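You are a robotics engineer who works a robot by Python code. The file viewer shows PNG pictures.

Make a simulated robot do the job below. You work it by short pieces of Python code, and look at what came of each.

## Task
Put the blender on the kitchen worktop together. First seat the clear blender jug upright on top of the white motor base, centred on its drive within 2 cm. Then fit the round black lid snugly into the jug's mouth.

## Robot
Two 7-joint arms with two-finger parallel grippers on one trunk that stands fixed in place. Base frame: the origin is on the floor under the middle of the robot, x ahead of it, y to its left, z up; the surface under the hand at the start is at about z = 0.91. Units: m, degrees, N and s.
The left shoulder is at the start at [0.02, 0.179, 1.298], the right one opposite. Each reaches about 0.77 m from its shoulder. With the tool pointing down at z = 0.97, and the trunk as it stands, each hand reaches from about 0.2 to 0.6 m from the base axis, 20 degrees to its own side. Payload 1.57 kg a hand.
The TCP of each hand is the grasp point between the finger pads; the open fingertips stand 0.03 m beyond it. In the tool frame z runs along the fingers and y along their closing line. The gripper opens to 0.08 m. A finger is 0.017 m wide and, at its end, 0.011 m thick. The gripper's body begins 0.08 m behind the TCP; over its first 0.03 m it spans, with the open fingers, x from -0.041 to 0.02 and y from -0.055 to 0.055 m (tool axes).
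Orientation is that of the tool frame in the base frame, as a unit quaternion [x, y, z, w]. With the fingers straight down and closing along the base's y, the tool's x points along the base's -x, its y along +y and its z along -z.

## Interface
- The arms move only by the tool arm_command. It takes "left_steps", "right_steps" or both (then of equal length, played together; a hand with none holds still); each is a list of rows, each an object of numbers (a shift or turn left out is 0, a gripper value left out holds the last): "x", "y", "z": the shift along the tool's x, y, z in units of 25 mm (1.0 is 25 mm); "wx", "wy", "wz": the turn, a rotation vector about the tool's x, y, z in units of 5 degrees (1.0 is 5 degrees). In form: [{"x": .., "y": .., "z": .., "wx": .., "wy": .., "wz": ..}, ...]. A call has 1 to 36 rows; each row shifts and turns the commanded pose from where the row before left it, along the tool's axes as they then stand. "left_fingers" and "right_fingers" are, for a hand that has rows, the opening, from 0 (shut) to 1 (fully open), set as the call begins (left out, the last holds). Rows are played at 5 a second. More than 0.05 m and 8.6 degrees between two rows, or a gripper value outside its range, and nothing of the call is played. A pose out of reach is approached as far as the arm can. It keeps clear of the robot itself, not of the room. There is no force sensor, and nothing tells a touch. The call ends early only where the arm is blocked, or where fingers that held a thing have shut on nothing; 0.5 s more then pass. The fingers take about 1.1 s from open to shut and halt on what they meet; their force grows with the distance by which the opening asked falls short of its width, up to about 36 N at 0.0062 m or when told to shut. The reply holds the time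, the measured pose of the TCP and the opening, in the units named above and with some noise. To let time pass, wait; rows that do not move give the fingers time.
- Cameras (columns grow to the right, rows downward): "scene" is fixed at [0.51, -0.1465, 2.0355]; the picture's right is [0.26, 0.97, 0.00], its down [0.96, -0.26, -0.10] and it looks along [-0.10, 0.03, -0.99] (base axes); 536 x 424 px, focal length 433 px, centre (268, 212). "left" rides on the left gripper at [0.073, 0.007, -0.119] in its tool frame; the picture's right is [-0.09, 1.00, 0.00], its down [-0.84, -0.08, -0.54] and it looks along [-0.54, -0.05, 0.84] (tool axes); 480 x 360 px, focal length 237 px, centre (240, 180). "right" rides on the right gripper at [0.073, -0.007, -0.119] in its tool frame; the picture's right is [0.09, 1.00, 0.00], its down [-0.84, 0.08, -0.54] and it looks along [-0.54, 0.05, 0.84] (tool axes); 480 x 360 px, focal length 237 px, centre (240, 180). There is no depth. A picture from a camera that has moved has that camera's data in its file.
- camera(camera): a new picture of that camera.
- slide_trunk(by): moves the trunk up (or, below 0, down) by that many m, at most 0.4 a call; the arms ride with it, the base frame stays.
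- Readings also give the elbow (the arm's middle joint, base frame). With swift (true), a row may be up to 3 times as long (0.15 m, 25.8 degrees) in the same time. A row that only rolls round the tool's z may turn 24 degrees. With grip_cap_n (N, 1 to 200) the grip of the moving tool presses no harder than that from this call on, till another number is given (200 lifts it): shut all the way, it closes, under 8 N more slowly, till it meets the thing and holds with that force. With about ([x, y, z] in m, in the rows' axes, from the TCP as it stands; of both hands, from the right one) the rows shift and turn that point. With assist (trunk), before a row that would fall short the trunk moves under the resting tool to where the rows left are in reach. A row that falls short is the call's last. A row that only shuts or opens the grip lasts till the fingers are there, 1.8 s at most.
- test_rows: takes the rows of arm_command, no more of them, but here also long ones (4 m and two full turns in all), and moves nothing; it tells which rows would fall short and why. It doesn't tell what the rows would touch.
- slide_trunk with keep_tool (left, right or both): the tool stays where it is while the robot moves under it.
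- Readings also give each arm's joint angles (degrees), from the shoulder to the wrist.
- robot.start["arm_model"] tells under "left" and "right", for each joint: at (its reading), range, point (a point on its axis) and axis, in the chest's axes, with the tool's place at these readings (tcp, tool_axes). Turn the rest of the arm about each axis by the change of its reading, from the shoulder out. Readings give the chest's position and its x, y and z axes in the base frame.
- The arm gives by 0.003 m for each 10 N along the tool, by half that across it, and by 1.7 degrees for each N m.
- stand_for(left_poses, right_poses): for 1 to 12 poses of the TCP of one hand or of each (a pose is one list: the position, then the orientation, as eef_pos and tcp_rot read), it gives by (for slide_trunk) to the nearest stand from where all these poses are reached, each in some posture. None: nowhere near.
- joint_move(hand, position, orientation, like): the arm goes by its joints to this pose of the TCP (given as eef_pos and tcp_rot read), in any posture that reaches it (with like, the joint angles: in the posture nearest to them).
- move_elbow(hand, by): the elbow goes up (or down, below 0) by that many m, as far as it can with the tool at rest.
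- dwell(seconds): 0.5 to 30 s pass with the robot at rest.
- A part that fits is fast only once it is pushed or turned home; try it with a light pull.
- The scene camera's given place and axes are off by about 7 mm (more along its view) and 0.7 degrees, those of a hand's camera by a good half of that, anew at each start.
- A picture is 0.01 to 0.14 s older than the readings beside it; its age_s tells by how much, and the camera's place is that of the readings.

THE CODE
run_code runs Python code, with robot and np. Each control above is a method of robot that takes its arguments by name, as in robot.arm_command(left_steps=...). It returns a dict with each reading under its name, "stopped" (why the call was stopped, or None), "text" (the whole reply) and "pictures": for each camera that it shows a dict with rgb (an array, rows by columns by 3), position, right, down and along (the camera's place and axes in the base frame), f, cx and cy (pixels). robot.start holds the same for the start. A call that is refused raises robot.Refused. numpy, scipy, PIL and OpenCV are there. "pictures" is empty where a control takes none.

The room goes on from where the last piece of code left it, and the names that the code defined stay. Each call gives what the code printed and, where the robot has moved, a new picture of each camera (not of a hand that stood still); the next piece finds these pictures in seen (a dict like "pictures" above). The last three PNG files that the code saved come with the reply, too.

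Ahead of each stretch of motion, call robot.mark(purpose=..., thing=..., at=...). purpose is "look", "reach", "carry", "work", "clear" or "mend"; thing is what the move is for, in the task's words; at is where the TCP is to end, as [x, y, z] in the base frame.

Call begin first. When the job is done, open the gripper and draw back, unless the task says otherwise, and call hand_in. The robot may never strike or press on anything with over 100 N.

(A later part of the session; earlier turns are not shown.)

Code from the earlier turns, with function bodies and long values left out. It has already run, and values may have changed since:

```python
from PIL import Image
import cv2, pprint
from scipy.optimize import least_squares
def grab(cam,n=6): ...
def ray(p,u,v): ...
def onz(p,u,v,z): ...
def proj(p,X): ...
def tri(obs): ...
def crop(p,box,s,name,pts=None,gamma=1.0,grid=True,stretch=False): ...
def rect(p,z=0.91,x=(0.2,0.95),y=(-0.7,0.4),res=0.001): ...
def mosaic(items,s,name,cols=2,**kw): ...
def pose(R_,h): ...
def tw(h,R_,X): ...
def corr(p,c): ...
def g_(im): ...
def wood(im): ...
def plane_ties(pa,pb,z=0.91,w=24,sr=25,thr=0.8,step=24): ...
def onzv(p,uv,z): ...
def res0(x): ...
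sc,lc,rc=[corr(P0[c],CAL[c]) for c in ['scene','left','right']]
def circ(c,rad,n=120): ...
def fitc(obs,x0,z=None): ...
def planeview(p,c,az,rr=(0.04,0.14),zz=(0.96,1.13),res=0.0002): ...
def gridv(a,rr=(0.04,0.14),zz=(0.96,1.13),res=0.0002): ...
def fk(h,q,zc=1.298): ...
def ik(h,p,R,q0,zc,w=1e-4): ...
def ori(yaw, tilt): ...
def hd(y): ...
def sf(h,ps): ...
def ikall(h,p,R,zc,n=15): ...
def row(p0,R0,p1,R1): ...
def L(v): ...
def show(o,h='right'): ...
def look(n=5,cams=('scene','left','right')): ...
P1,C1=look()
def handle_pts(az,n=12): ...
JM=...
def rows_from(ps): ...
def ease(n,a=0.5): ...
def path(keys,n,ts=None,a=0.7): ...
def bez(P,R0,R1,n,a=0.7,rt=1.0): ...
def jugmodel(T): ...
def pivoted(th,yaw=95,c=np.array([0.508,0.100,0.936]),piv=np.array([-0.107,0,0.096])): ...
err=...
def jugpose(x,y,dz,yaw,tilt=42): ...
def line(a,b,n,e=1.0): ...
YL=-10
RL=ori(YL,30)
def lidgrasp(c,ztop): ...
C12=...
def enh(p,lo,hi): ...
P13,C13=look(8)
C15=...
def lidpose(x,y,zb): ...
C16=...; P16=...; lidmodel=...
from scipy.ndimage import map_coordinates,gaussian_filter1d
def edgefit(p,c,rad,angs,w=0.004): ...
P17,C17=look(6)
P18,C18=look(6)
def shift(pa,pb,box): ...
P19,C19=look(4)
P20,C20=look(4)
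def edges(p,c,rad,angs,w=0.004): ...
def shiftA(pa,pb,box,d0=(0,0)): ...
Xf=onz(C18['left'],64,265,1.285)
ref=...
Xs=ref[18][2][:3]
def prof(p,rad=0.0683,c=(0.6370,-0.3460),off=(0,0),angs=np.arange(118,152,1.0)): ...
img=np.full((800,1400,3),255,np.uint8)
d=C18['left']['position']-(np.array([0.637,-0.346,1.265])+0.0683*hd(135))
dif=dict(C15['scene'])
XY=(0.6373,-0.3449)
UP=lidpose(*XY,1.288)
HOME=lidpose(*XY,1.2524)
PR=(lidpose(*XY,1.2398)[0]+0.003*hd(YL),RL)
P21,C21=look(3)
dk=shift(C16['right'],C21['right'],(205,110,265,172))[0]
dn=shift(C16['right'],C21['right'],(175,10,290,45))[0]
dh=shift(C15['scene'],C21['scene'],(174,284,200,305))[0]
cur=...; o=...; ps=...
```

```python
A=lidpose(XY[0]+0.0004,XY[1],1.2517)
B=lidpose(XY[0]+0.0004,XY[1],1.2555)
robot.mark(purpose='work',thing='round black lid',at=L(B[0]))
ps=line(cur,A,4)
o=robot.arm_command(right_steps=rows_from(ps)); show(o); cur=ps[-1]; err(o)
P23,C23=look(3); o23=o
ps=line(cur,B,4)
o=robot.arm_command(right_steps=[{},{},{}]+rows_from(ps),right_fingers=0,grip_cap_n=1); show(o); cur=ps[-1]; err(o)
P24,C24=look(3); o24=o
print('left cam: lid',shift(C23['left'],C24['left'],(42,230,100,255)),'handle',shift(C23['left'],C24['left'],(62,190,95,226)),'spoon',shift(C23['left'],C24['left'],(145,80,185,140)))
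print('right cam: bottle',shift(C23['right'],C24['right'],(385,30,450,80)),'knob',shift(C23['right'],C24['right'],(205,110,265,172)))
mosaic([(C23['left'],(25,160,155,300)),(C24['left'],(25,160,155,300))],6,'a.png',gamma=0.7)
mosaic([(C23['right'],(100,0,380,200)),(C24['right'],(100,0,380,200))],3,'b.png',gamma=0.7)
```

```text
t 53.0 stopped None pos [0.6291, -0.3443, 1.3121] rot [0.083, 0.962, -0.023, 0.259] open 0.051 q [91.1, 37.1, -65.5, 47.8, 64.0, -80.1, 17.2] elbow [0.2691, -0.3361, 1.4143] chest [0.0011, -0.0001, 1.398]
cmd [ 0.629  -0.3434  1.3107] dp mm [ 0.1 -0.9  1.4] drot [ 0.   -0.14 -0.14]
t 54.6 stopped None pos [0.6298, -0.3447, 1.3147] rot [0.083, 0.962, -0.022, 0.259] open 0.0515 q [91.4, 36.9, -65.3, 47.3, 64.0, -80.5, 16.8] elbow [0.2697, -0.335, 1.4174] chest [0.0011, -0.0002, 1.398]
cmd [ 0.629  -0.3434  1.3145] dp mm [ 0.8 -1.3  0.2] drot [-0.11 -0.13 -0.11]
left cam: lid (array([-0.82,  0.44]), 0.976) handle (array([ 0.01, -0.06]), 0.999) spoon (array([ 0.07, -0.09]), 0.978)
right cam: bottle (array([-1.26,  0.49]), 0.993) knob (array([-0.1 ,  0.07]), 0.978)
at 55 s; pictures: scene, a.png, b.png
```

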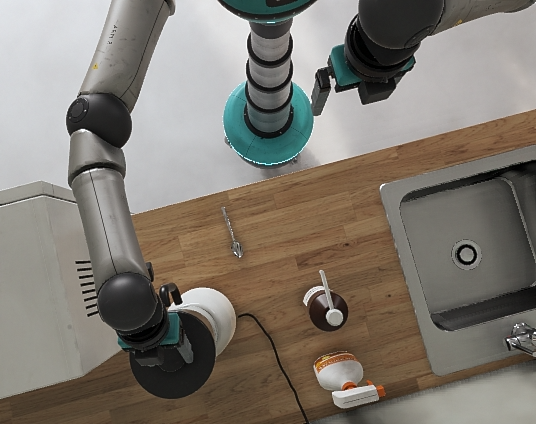

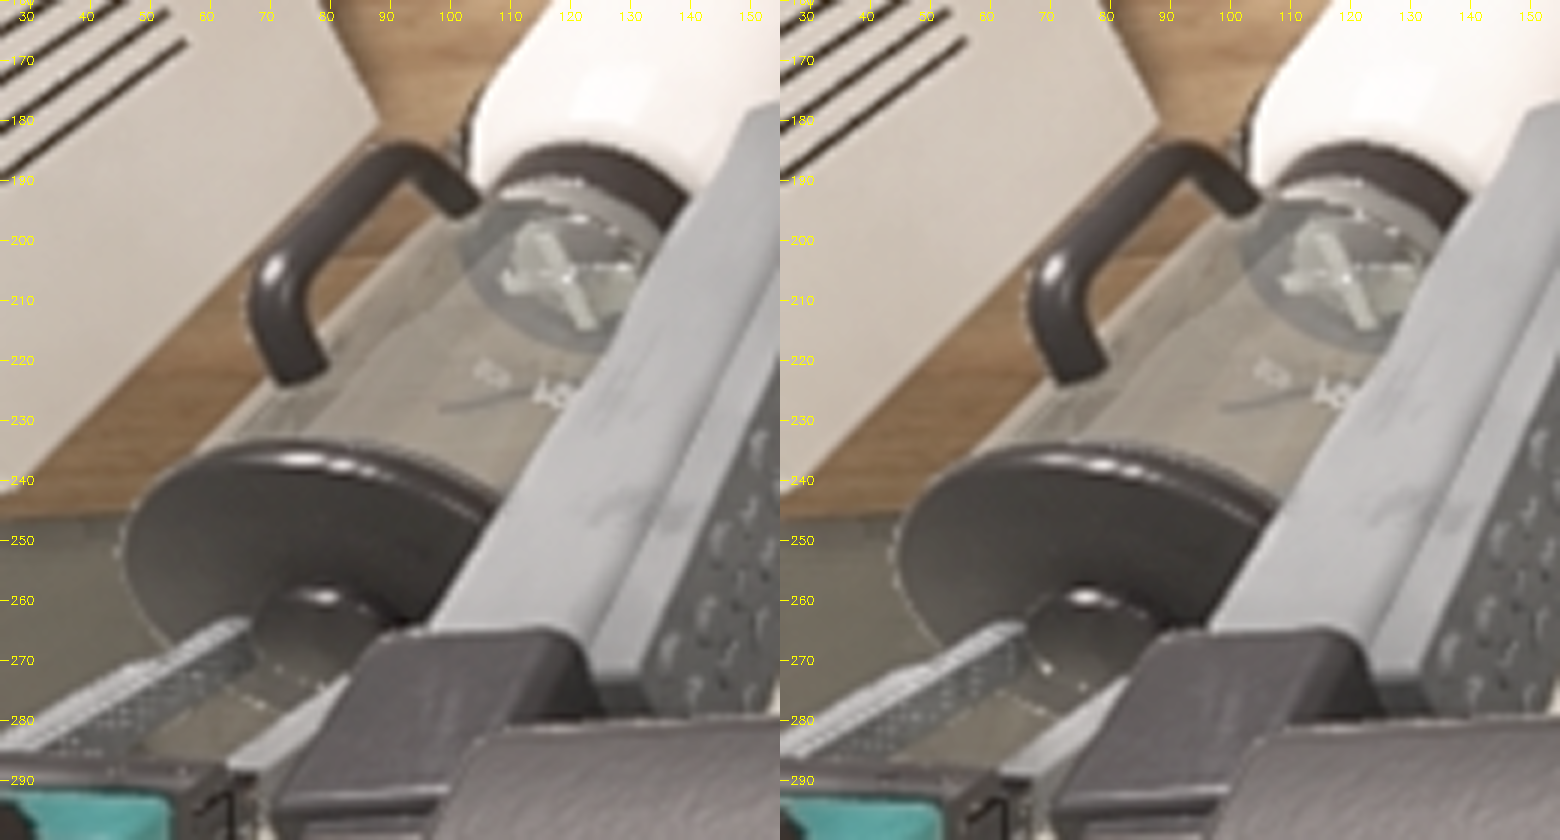

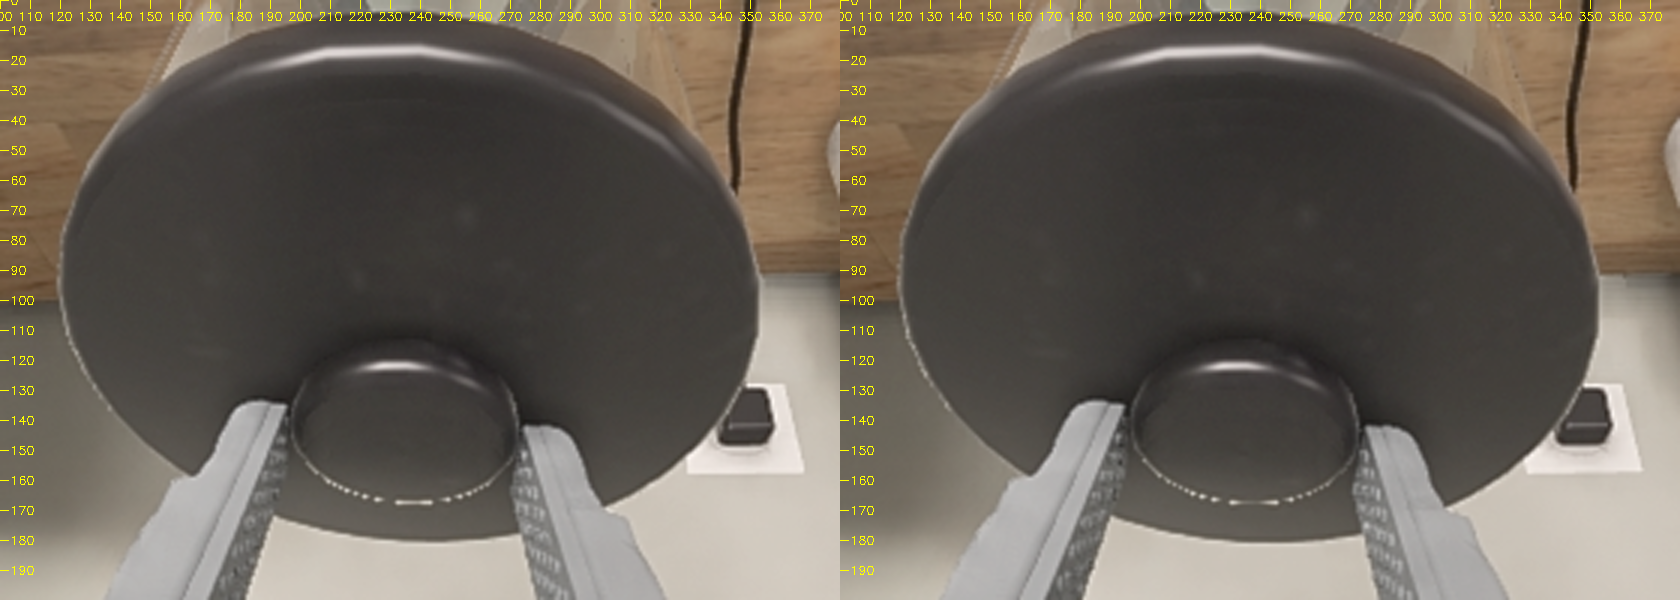

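```python
XY=(0.6373,-0.3448)
UP=lidpose(*XY,1.288); HOME=lidpose(*XY,1.2524); PR=(lidpose(*XY,1.2415)[0]+0.002*hd(YL),RL)
robot.mark(purpose='mend',thing='round black lid',at=L(UP[0]))
ps=line(cur,UP,5)
o=robot.arm_command(right_steps=[{},{}]+rows_from(ps),right_fingers=0,grip_cap_n=200); show(o); cur=ps[-1]; err(o)
P25,C25=look(3)
dk=shift(C16['right'],C25['right'],(205,110,265,172))[0]; dn=shift(C16['right'],C25['right'],(175,10,290,45))[0]; dh=shift(C15['scene'],C25['scene'],(174,284,200,305))[0]
print('lid in hand',dk,dn,'jug',dh)
if max(abs(np.r_[dk,dn]))<2.0 and max(abs(dh))<0.6:
    robot.mark(purpose='work',thing='round black lid',at=L(HOME[0]))
    ps=path([cur,HOME,PR],11,a=0.8); ps2=line(PR,lidpose(*XY,1.2508),4)
    o=robot.arm_command(right_steps=rows_from(ps)+[{},{},{}]+rows_from(ps2)); show(o); cur=ps2[-1]; err(o)
    P26,C26=look(4)
    print('lid vs first press',shiftA(C19['left'],C26['left'],(42,230,100,255)),'handle',shiftA(C19['left'],C26['left'],(62,190,95,226)))
    E=edges(C26['scene'],[0.6372,-0.346,1.2715],0.0735,np.arange(-100,150,6)); print(fitc([(C26['scene'],E)],[0.637,-0.346,1.2715,0.0735],z=1.2715)[0])
```

```text
t 56.4 stopped None pos [0.6311, -0.3458, 1.3481] rot [0.084, 0.962, -0.024, 0.257] open 0.0512 q [95.8, 34.2, -64.7, 41.9, 63.6, -83.3, 13.9] elbow [0.2751, -0.3219, 1.4379] chest [0.0011, -0.0002, 1.398]
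cmd [ 0.6286 -0.3433  1.347 ] dp mm [ 2.5 -2.5  1.1] drot [ 0.16  0.07 -0.06]
lid in hand [-0.11  0.25] [-0.2   0.41] jug [ 0.05 -0.16]
t 60.3 stopped None pos [0.6303, -0.3439, 1.3129] rot [0.083, 0.961, -0.023, 0.261] open 0.0512 q [90.3, 37.2, -63.8, 48.5, 62.8, -80.5, 17.3] elbow [0.2658, -0.3358, 1.4135] chest [0.0011, -0.0002, 1.398]
cmd [ 0.6286 -0.3433  1.3098] dp mm [ 1.7 -0.6  3.1] drot [-0.01 -0.39 -0.12]
lid vs first press [-0.0144  0.2488] handle [ 0.046  -0.0197]
[ 0.6377 -0.3456  1.2715  0.0739]
at 60 s; pictures: scene
```

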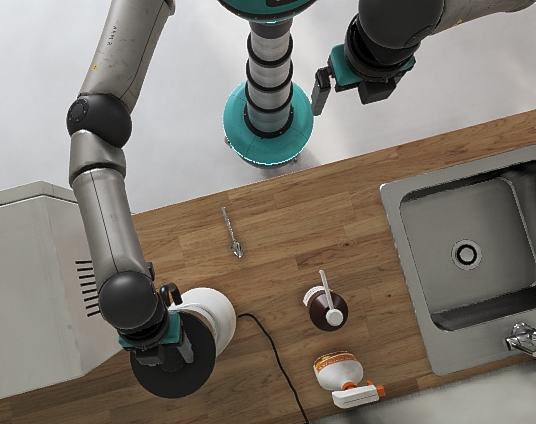

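```python
END=cur[0]-0.2*hd(YL)+[0,0,0.035]
robot.mark(purpose='clear',thing='round black lid',at=L(END))
ps=bez([cur[0],cur[0]+[0,0,0.04]-0.012*hd(YL),END+0.08*hd(YL),END],RL,RL,10,a=0.95)
print(robot.test_rows(right_steps=rows_from(ps))['text'])
o=robot.arm_command(right_steps=[{},{},{}]+rows_from(ps),right_fingers=1.0); show(o); cur=ps[-1]; err(o)
P27,C27=look(8)
E=edges(C27['scene'],[0.6372,-0.346,1.2715],0.0735,np.arange(0,360,6)); print('lid',fitc([(C27['scene'],E)],[0.637,-0.346,1.2715,0.0735],z=1.2715)[0])
print('lid vs first press',shiftA(C19['left'],C27['left'],(42,230,100,252)),'handle',shiftA(C15['left'],C27['left'],(62,190,95,226)))
for k,b in {'spoon':(215,200,250,262),'syrup':(298,265,355,335),'spray':(308,345,390,412),'base':(205,282,245,312)}.items(): print(k,shift(sc,C27['scene'],b))
ML=lidmodel([0.6372,-0.3459,1.2524])
crop(C27['right'],(150,20,330,220),6,'a.png',gamma=0.7)
mosaic([(C27['scene'],(115,275,245,410),ML),(C27['left'],(30,150,160,285))],6,'b.png',gamma=0.7)
```

```text
every row is in reach
t 63.9 stopped None pos [0.4316, -0.3098, 1.3458] rot [0.085, 0.962, -0.023, 0.257] open 0.0798 q [86.5, 70.2, -58.8, 113.9, 76.4, -97.3, 48.6] elbow [0.1423, -0.4458, 1.4051] chest [0.001, -0.0002, 1.3983]
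cmd [ 0.4316 -0.3085  1.3448] dp mm [-0.  -1.3  1. ] drot [0.08 0.08 0.08]
lid [ 0.6379 -0.3454  1.2715  0.0736]
lid vs first press [-0.236   0.2207] handle [ 0.5406 -0.1474]
spoon (array([-0.02, -0.02]), 0.978)
syrup (array([-0.01, -0.  ]), 0.998)
spray (array([ 0.  , -0.08]), 0.995)
base (array([ 0.04, -0.11]), 0.996)
at 64 s; pictures: scene, right, a.png, b.png
```

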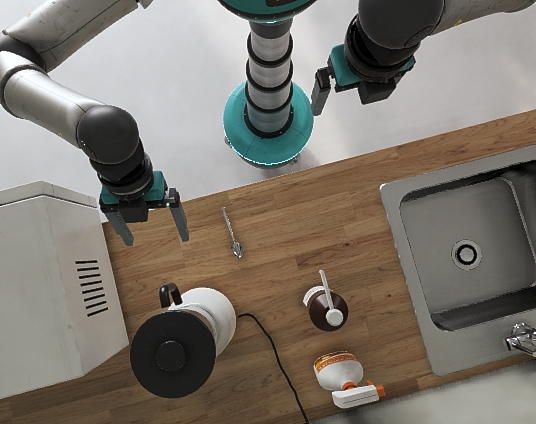

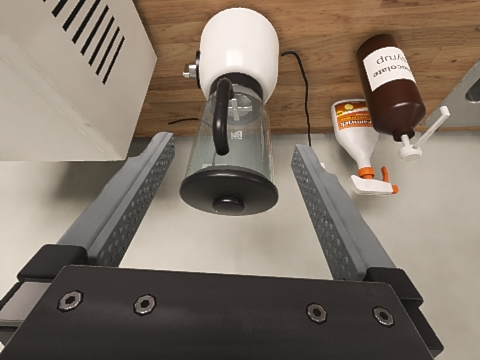

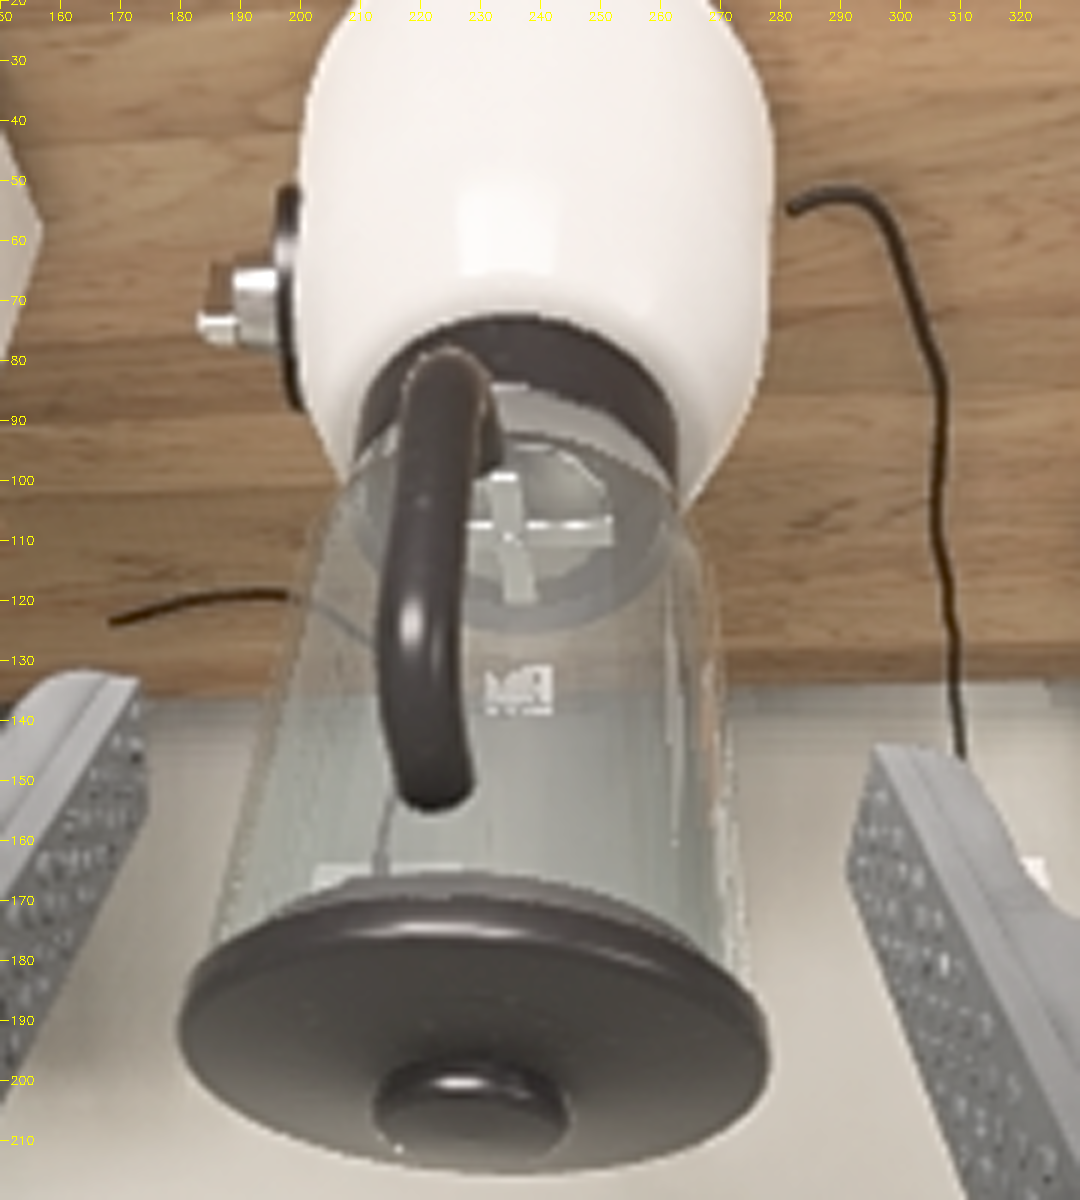

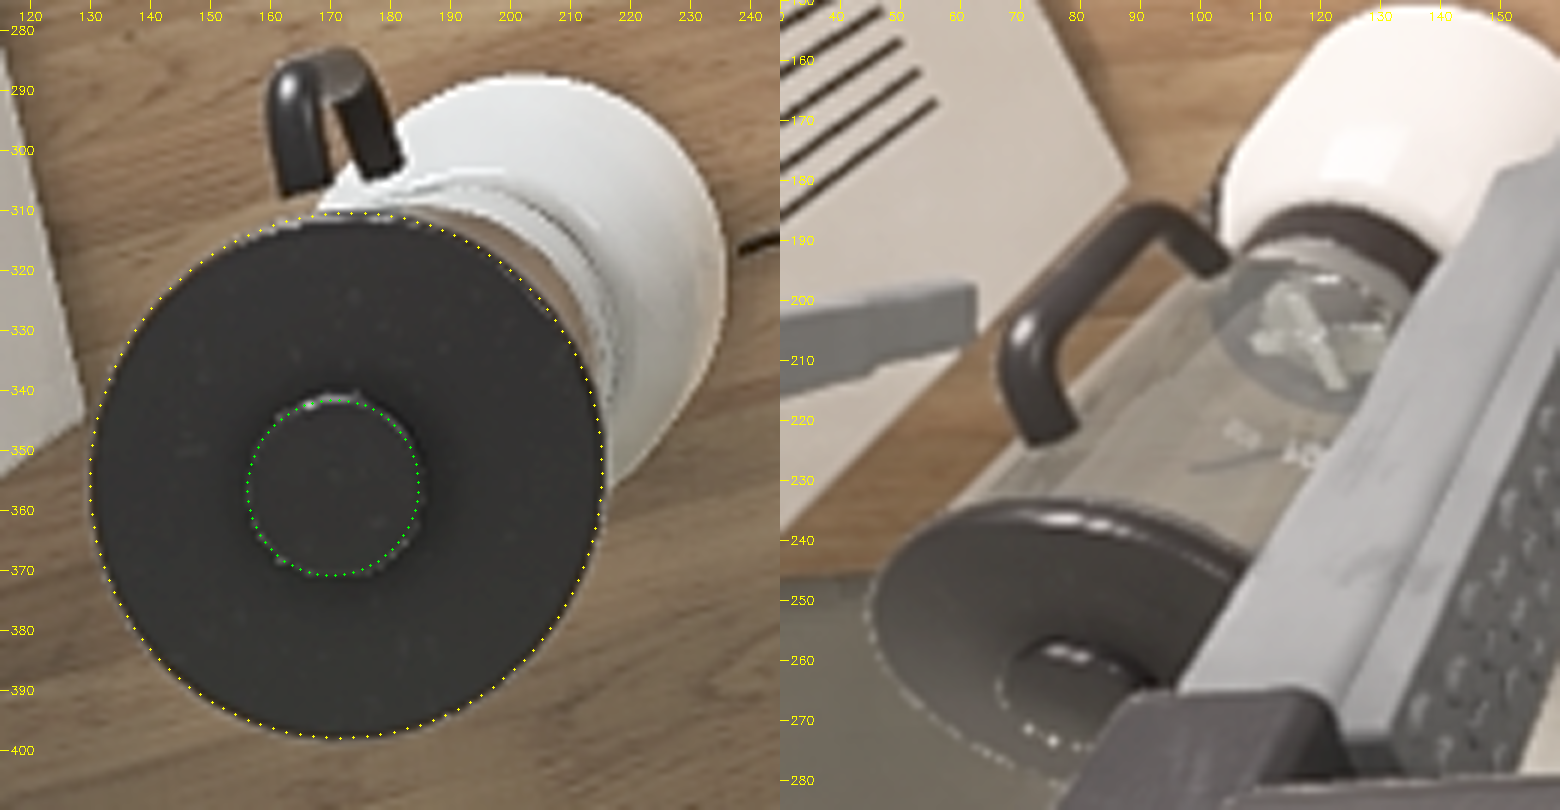

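Request:
hand_in()

```text
Handed in.
```

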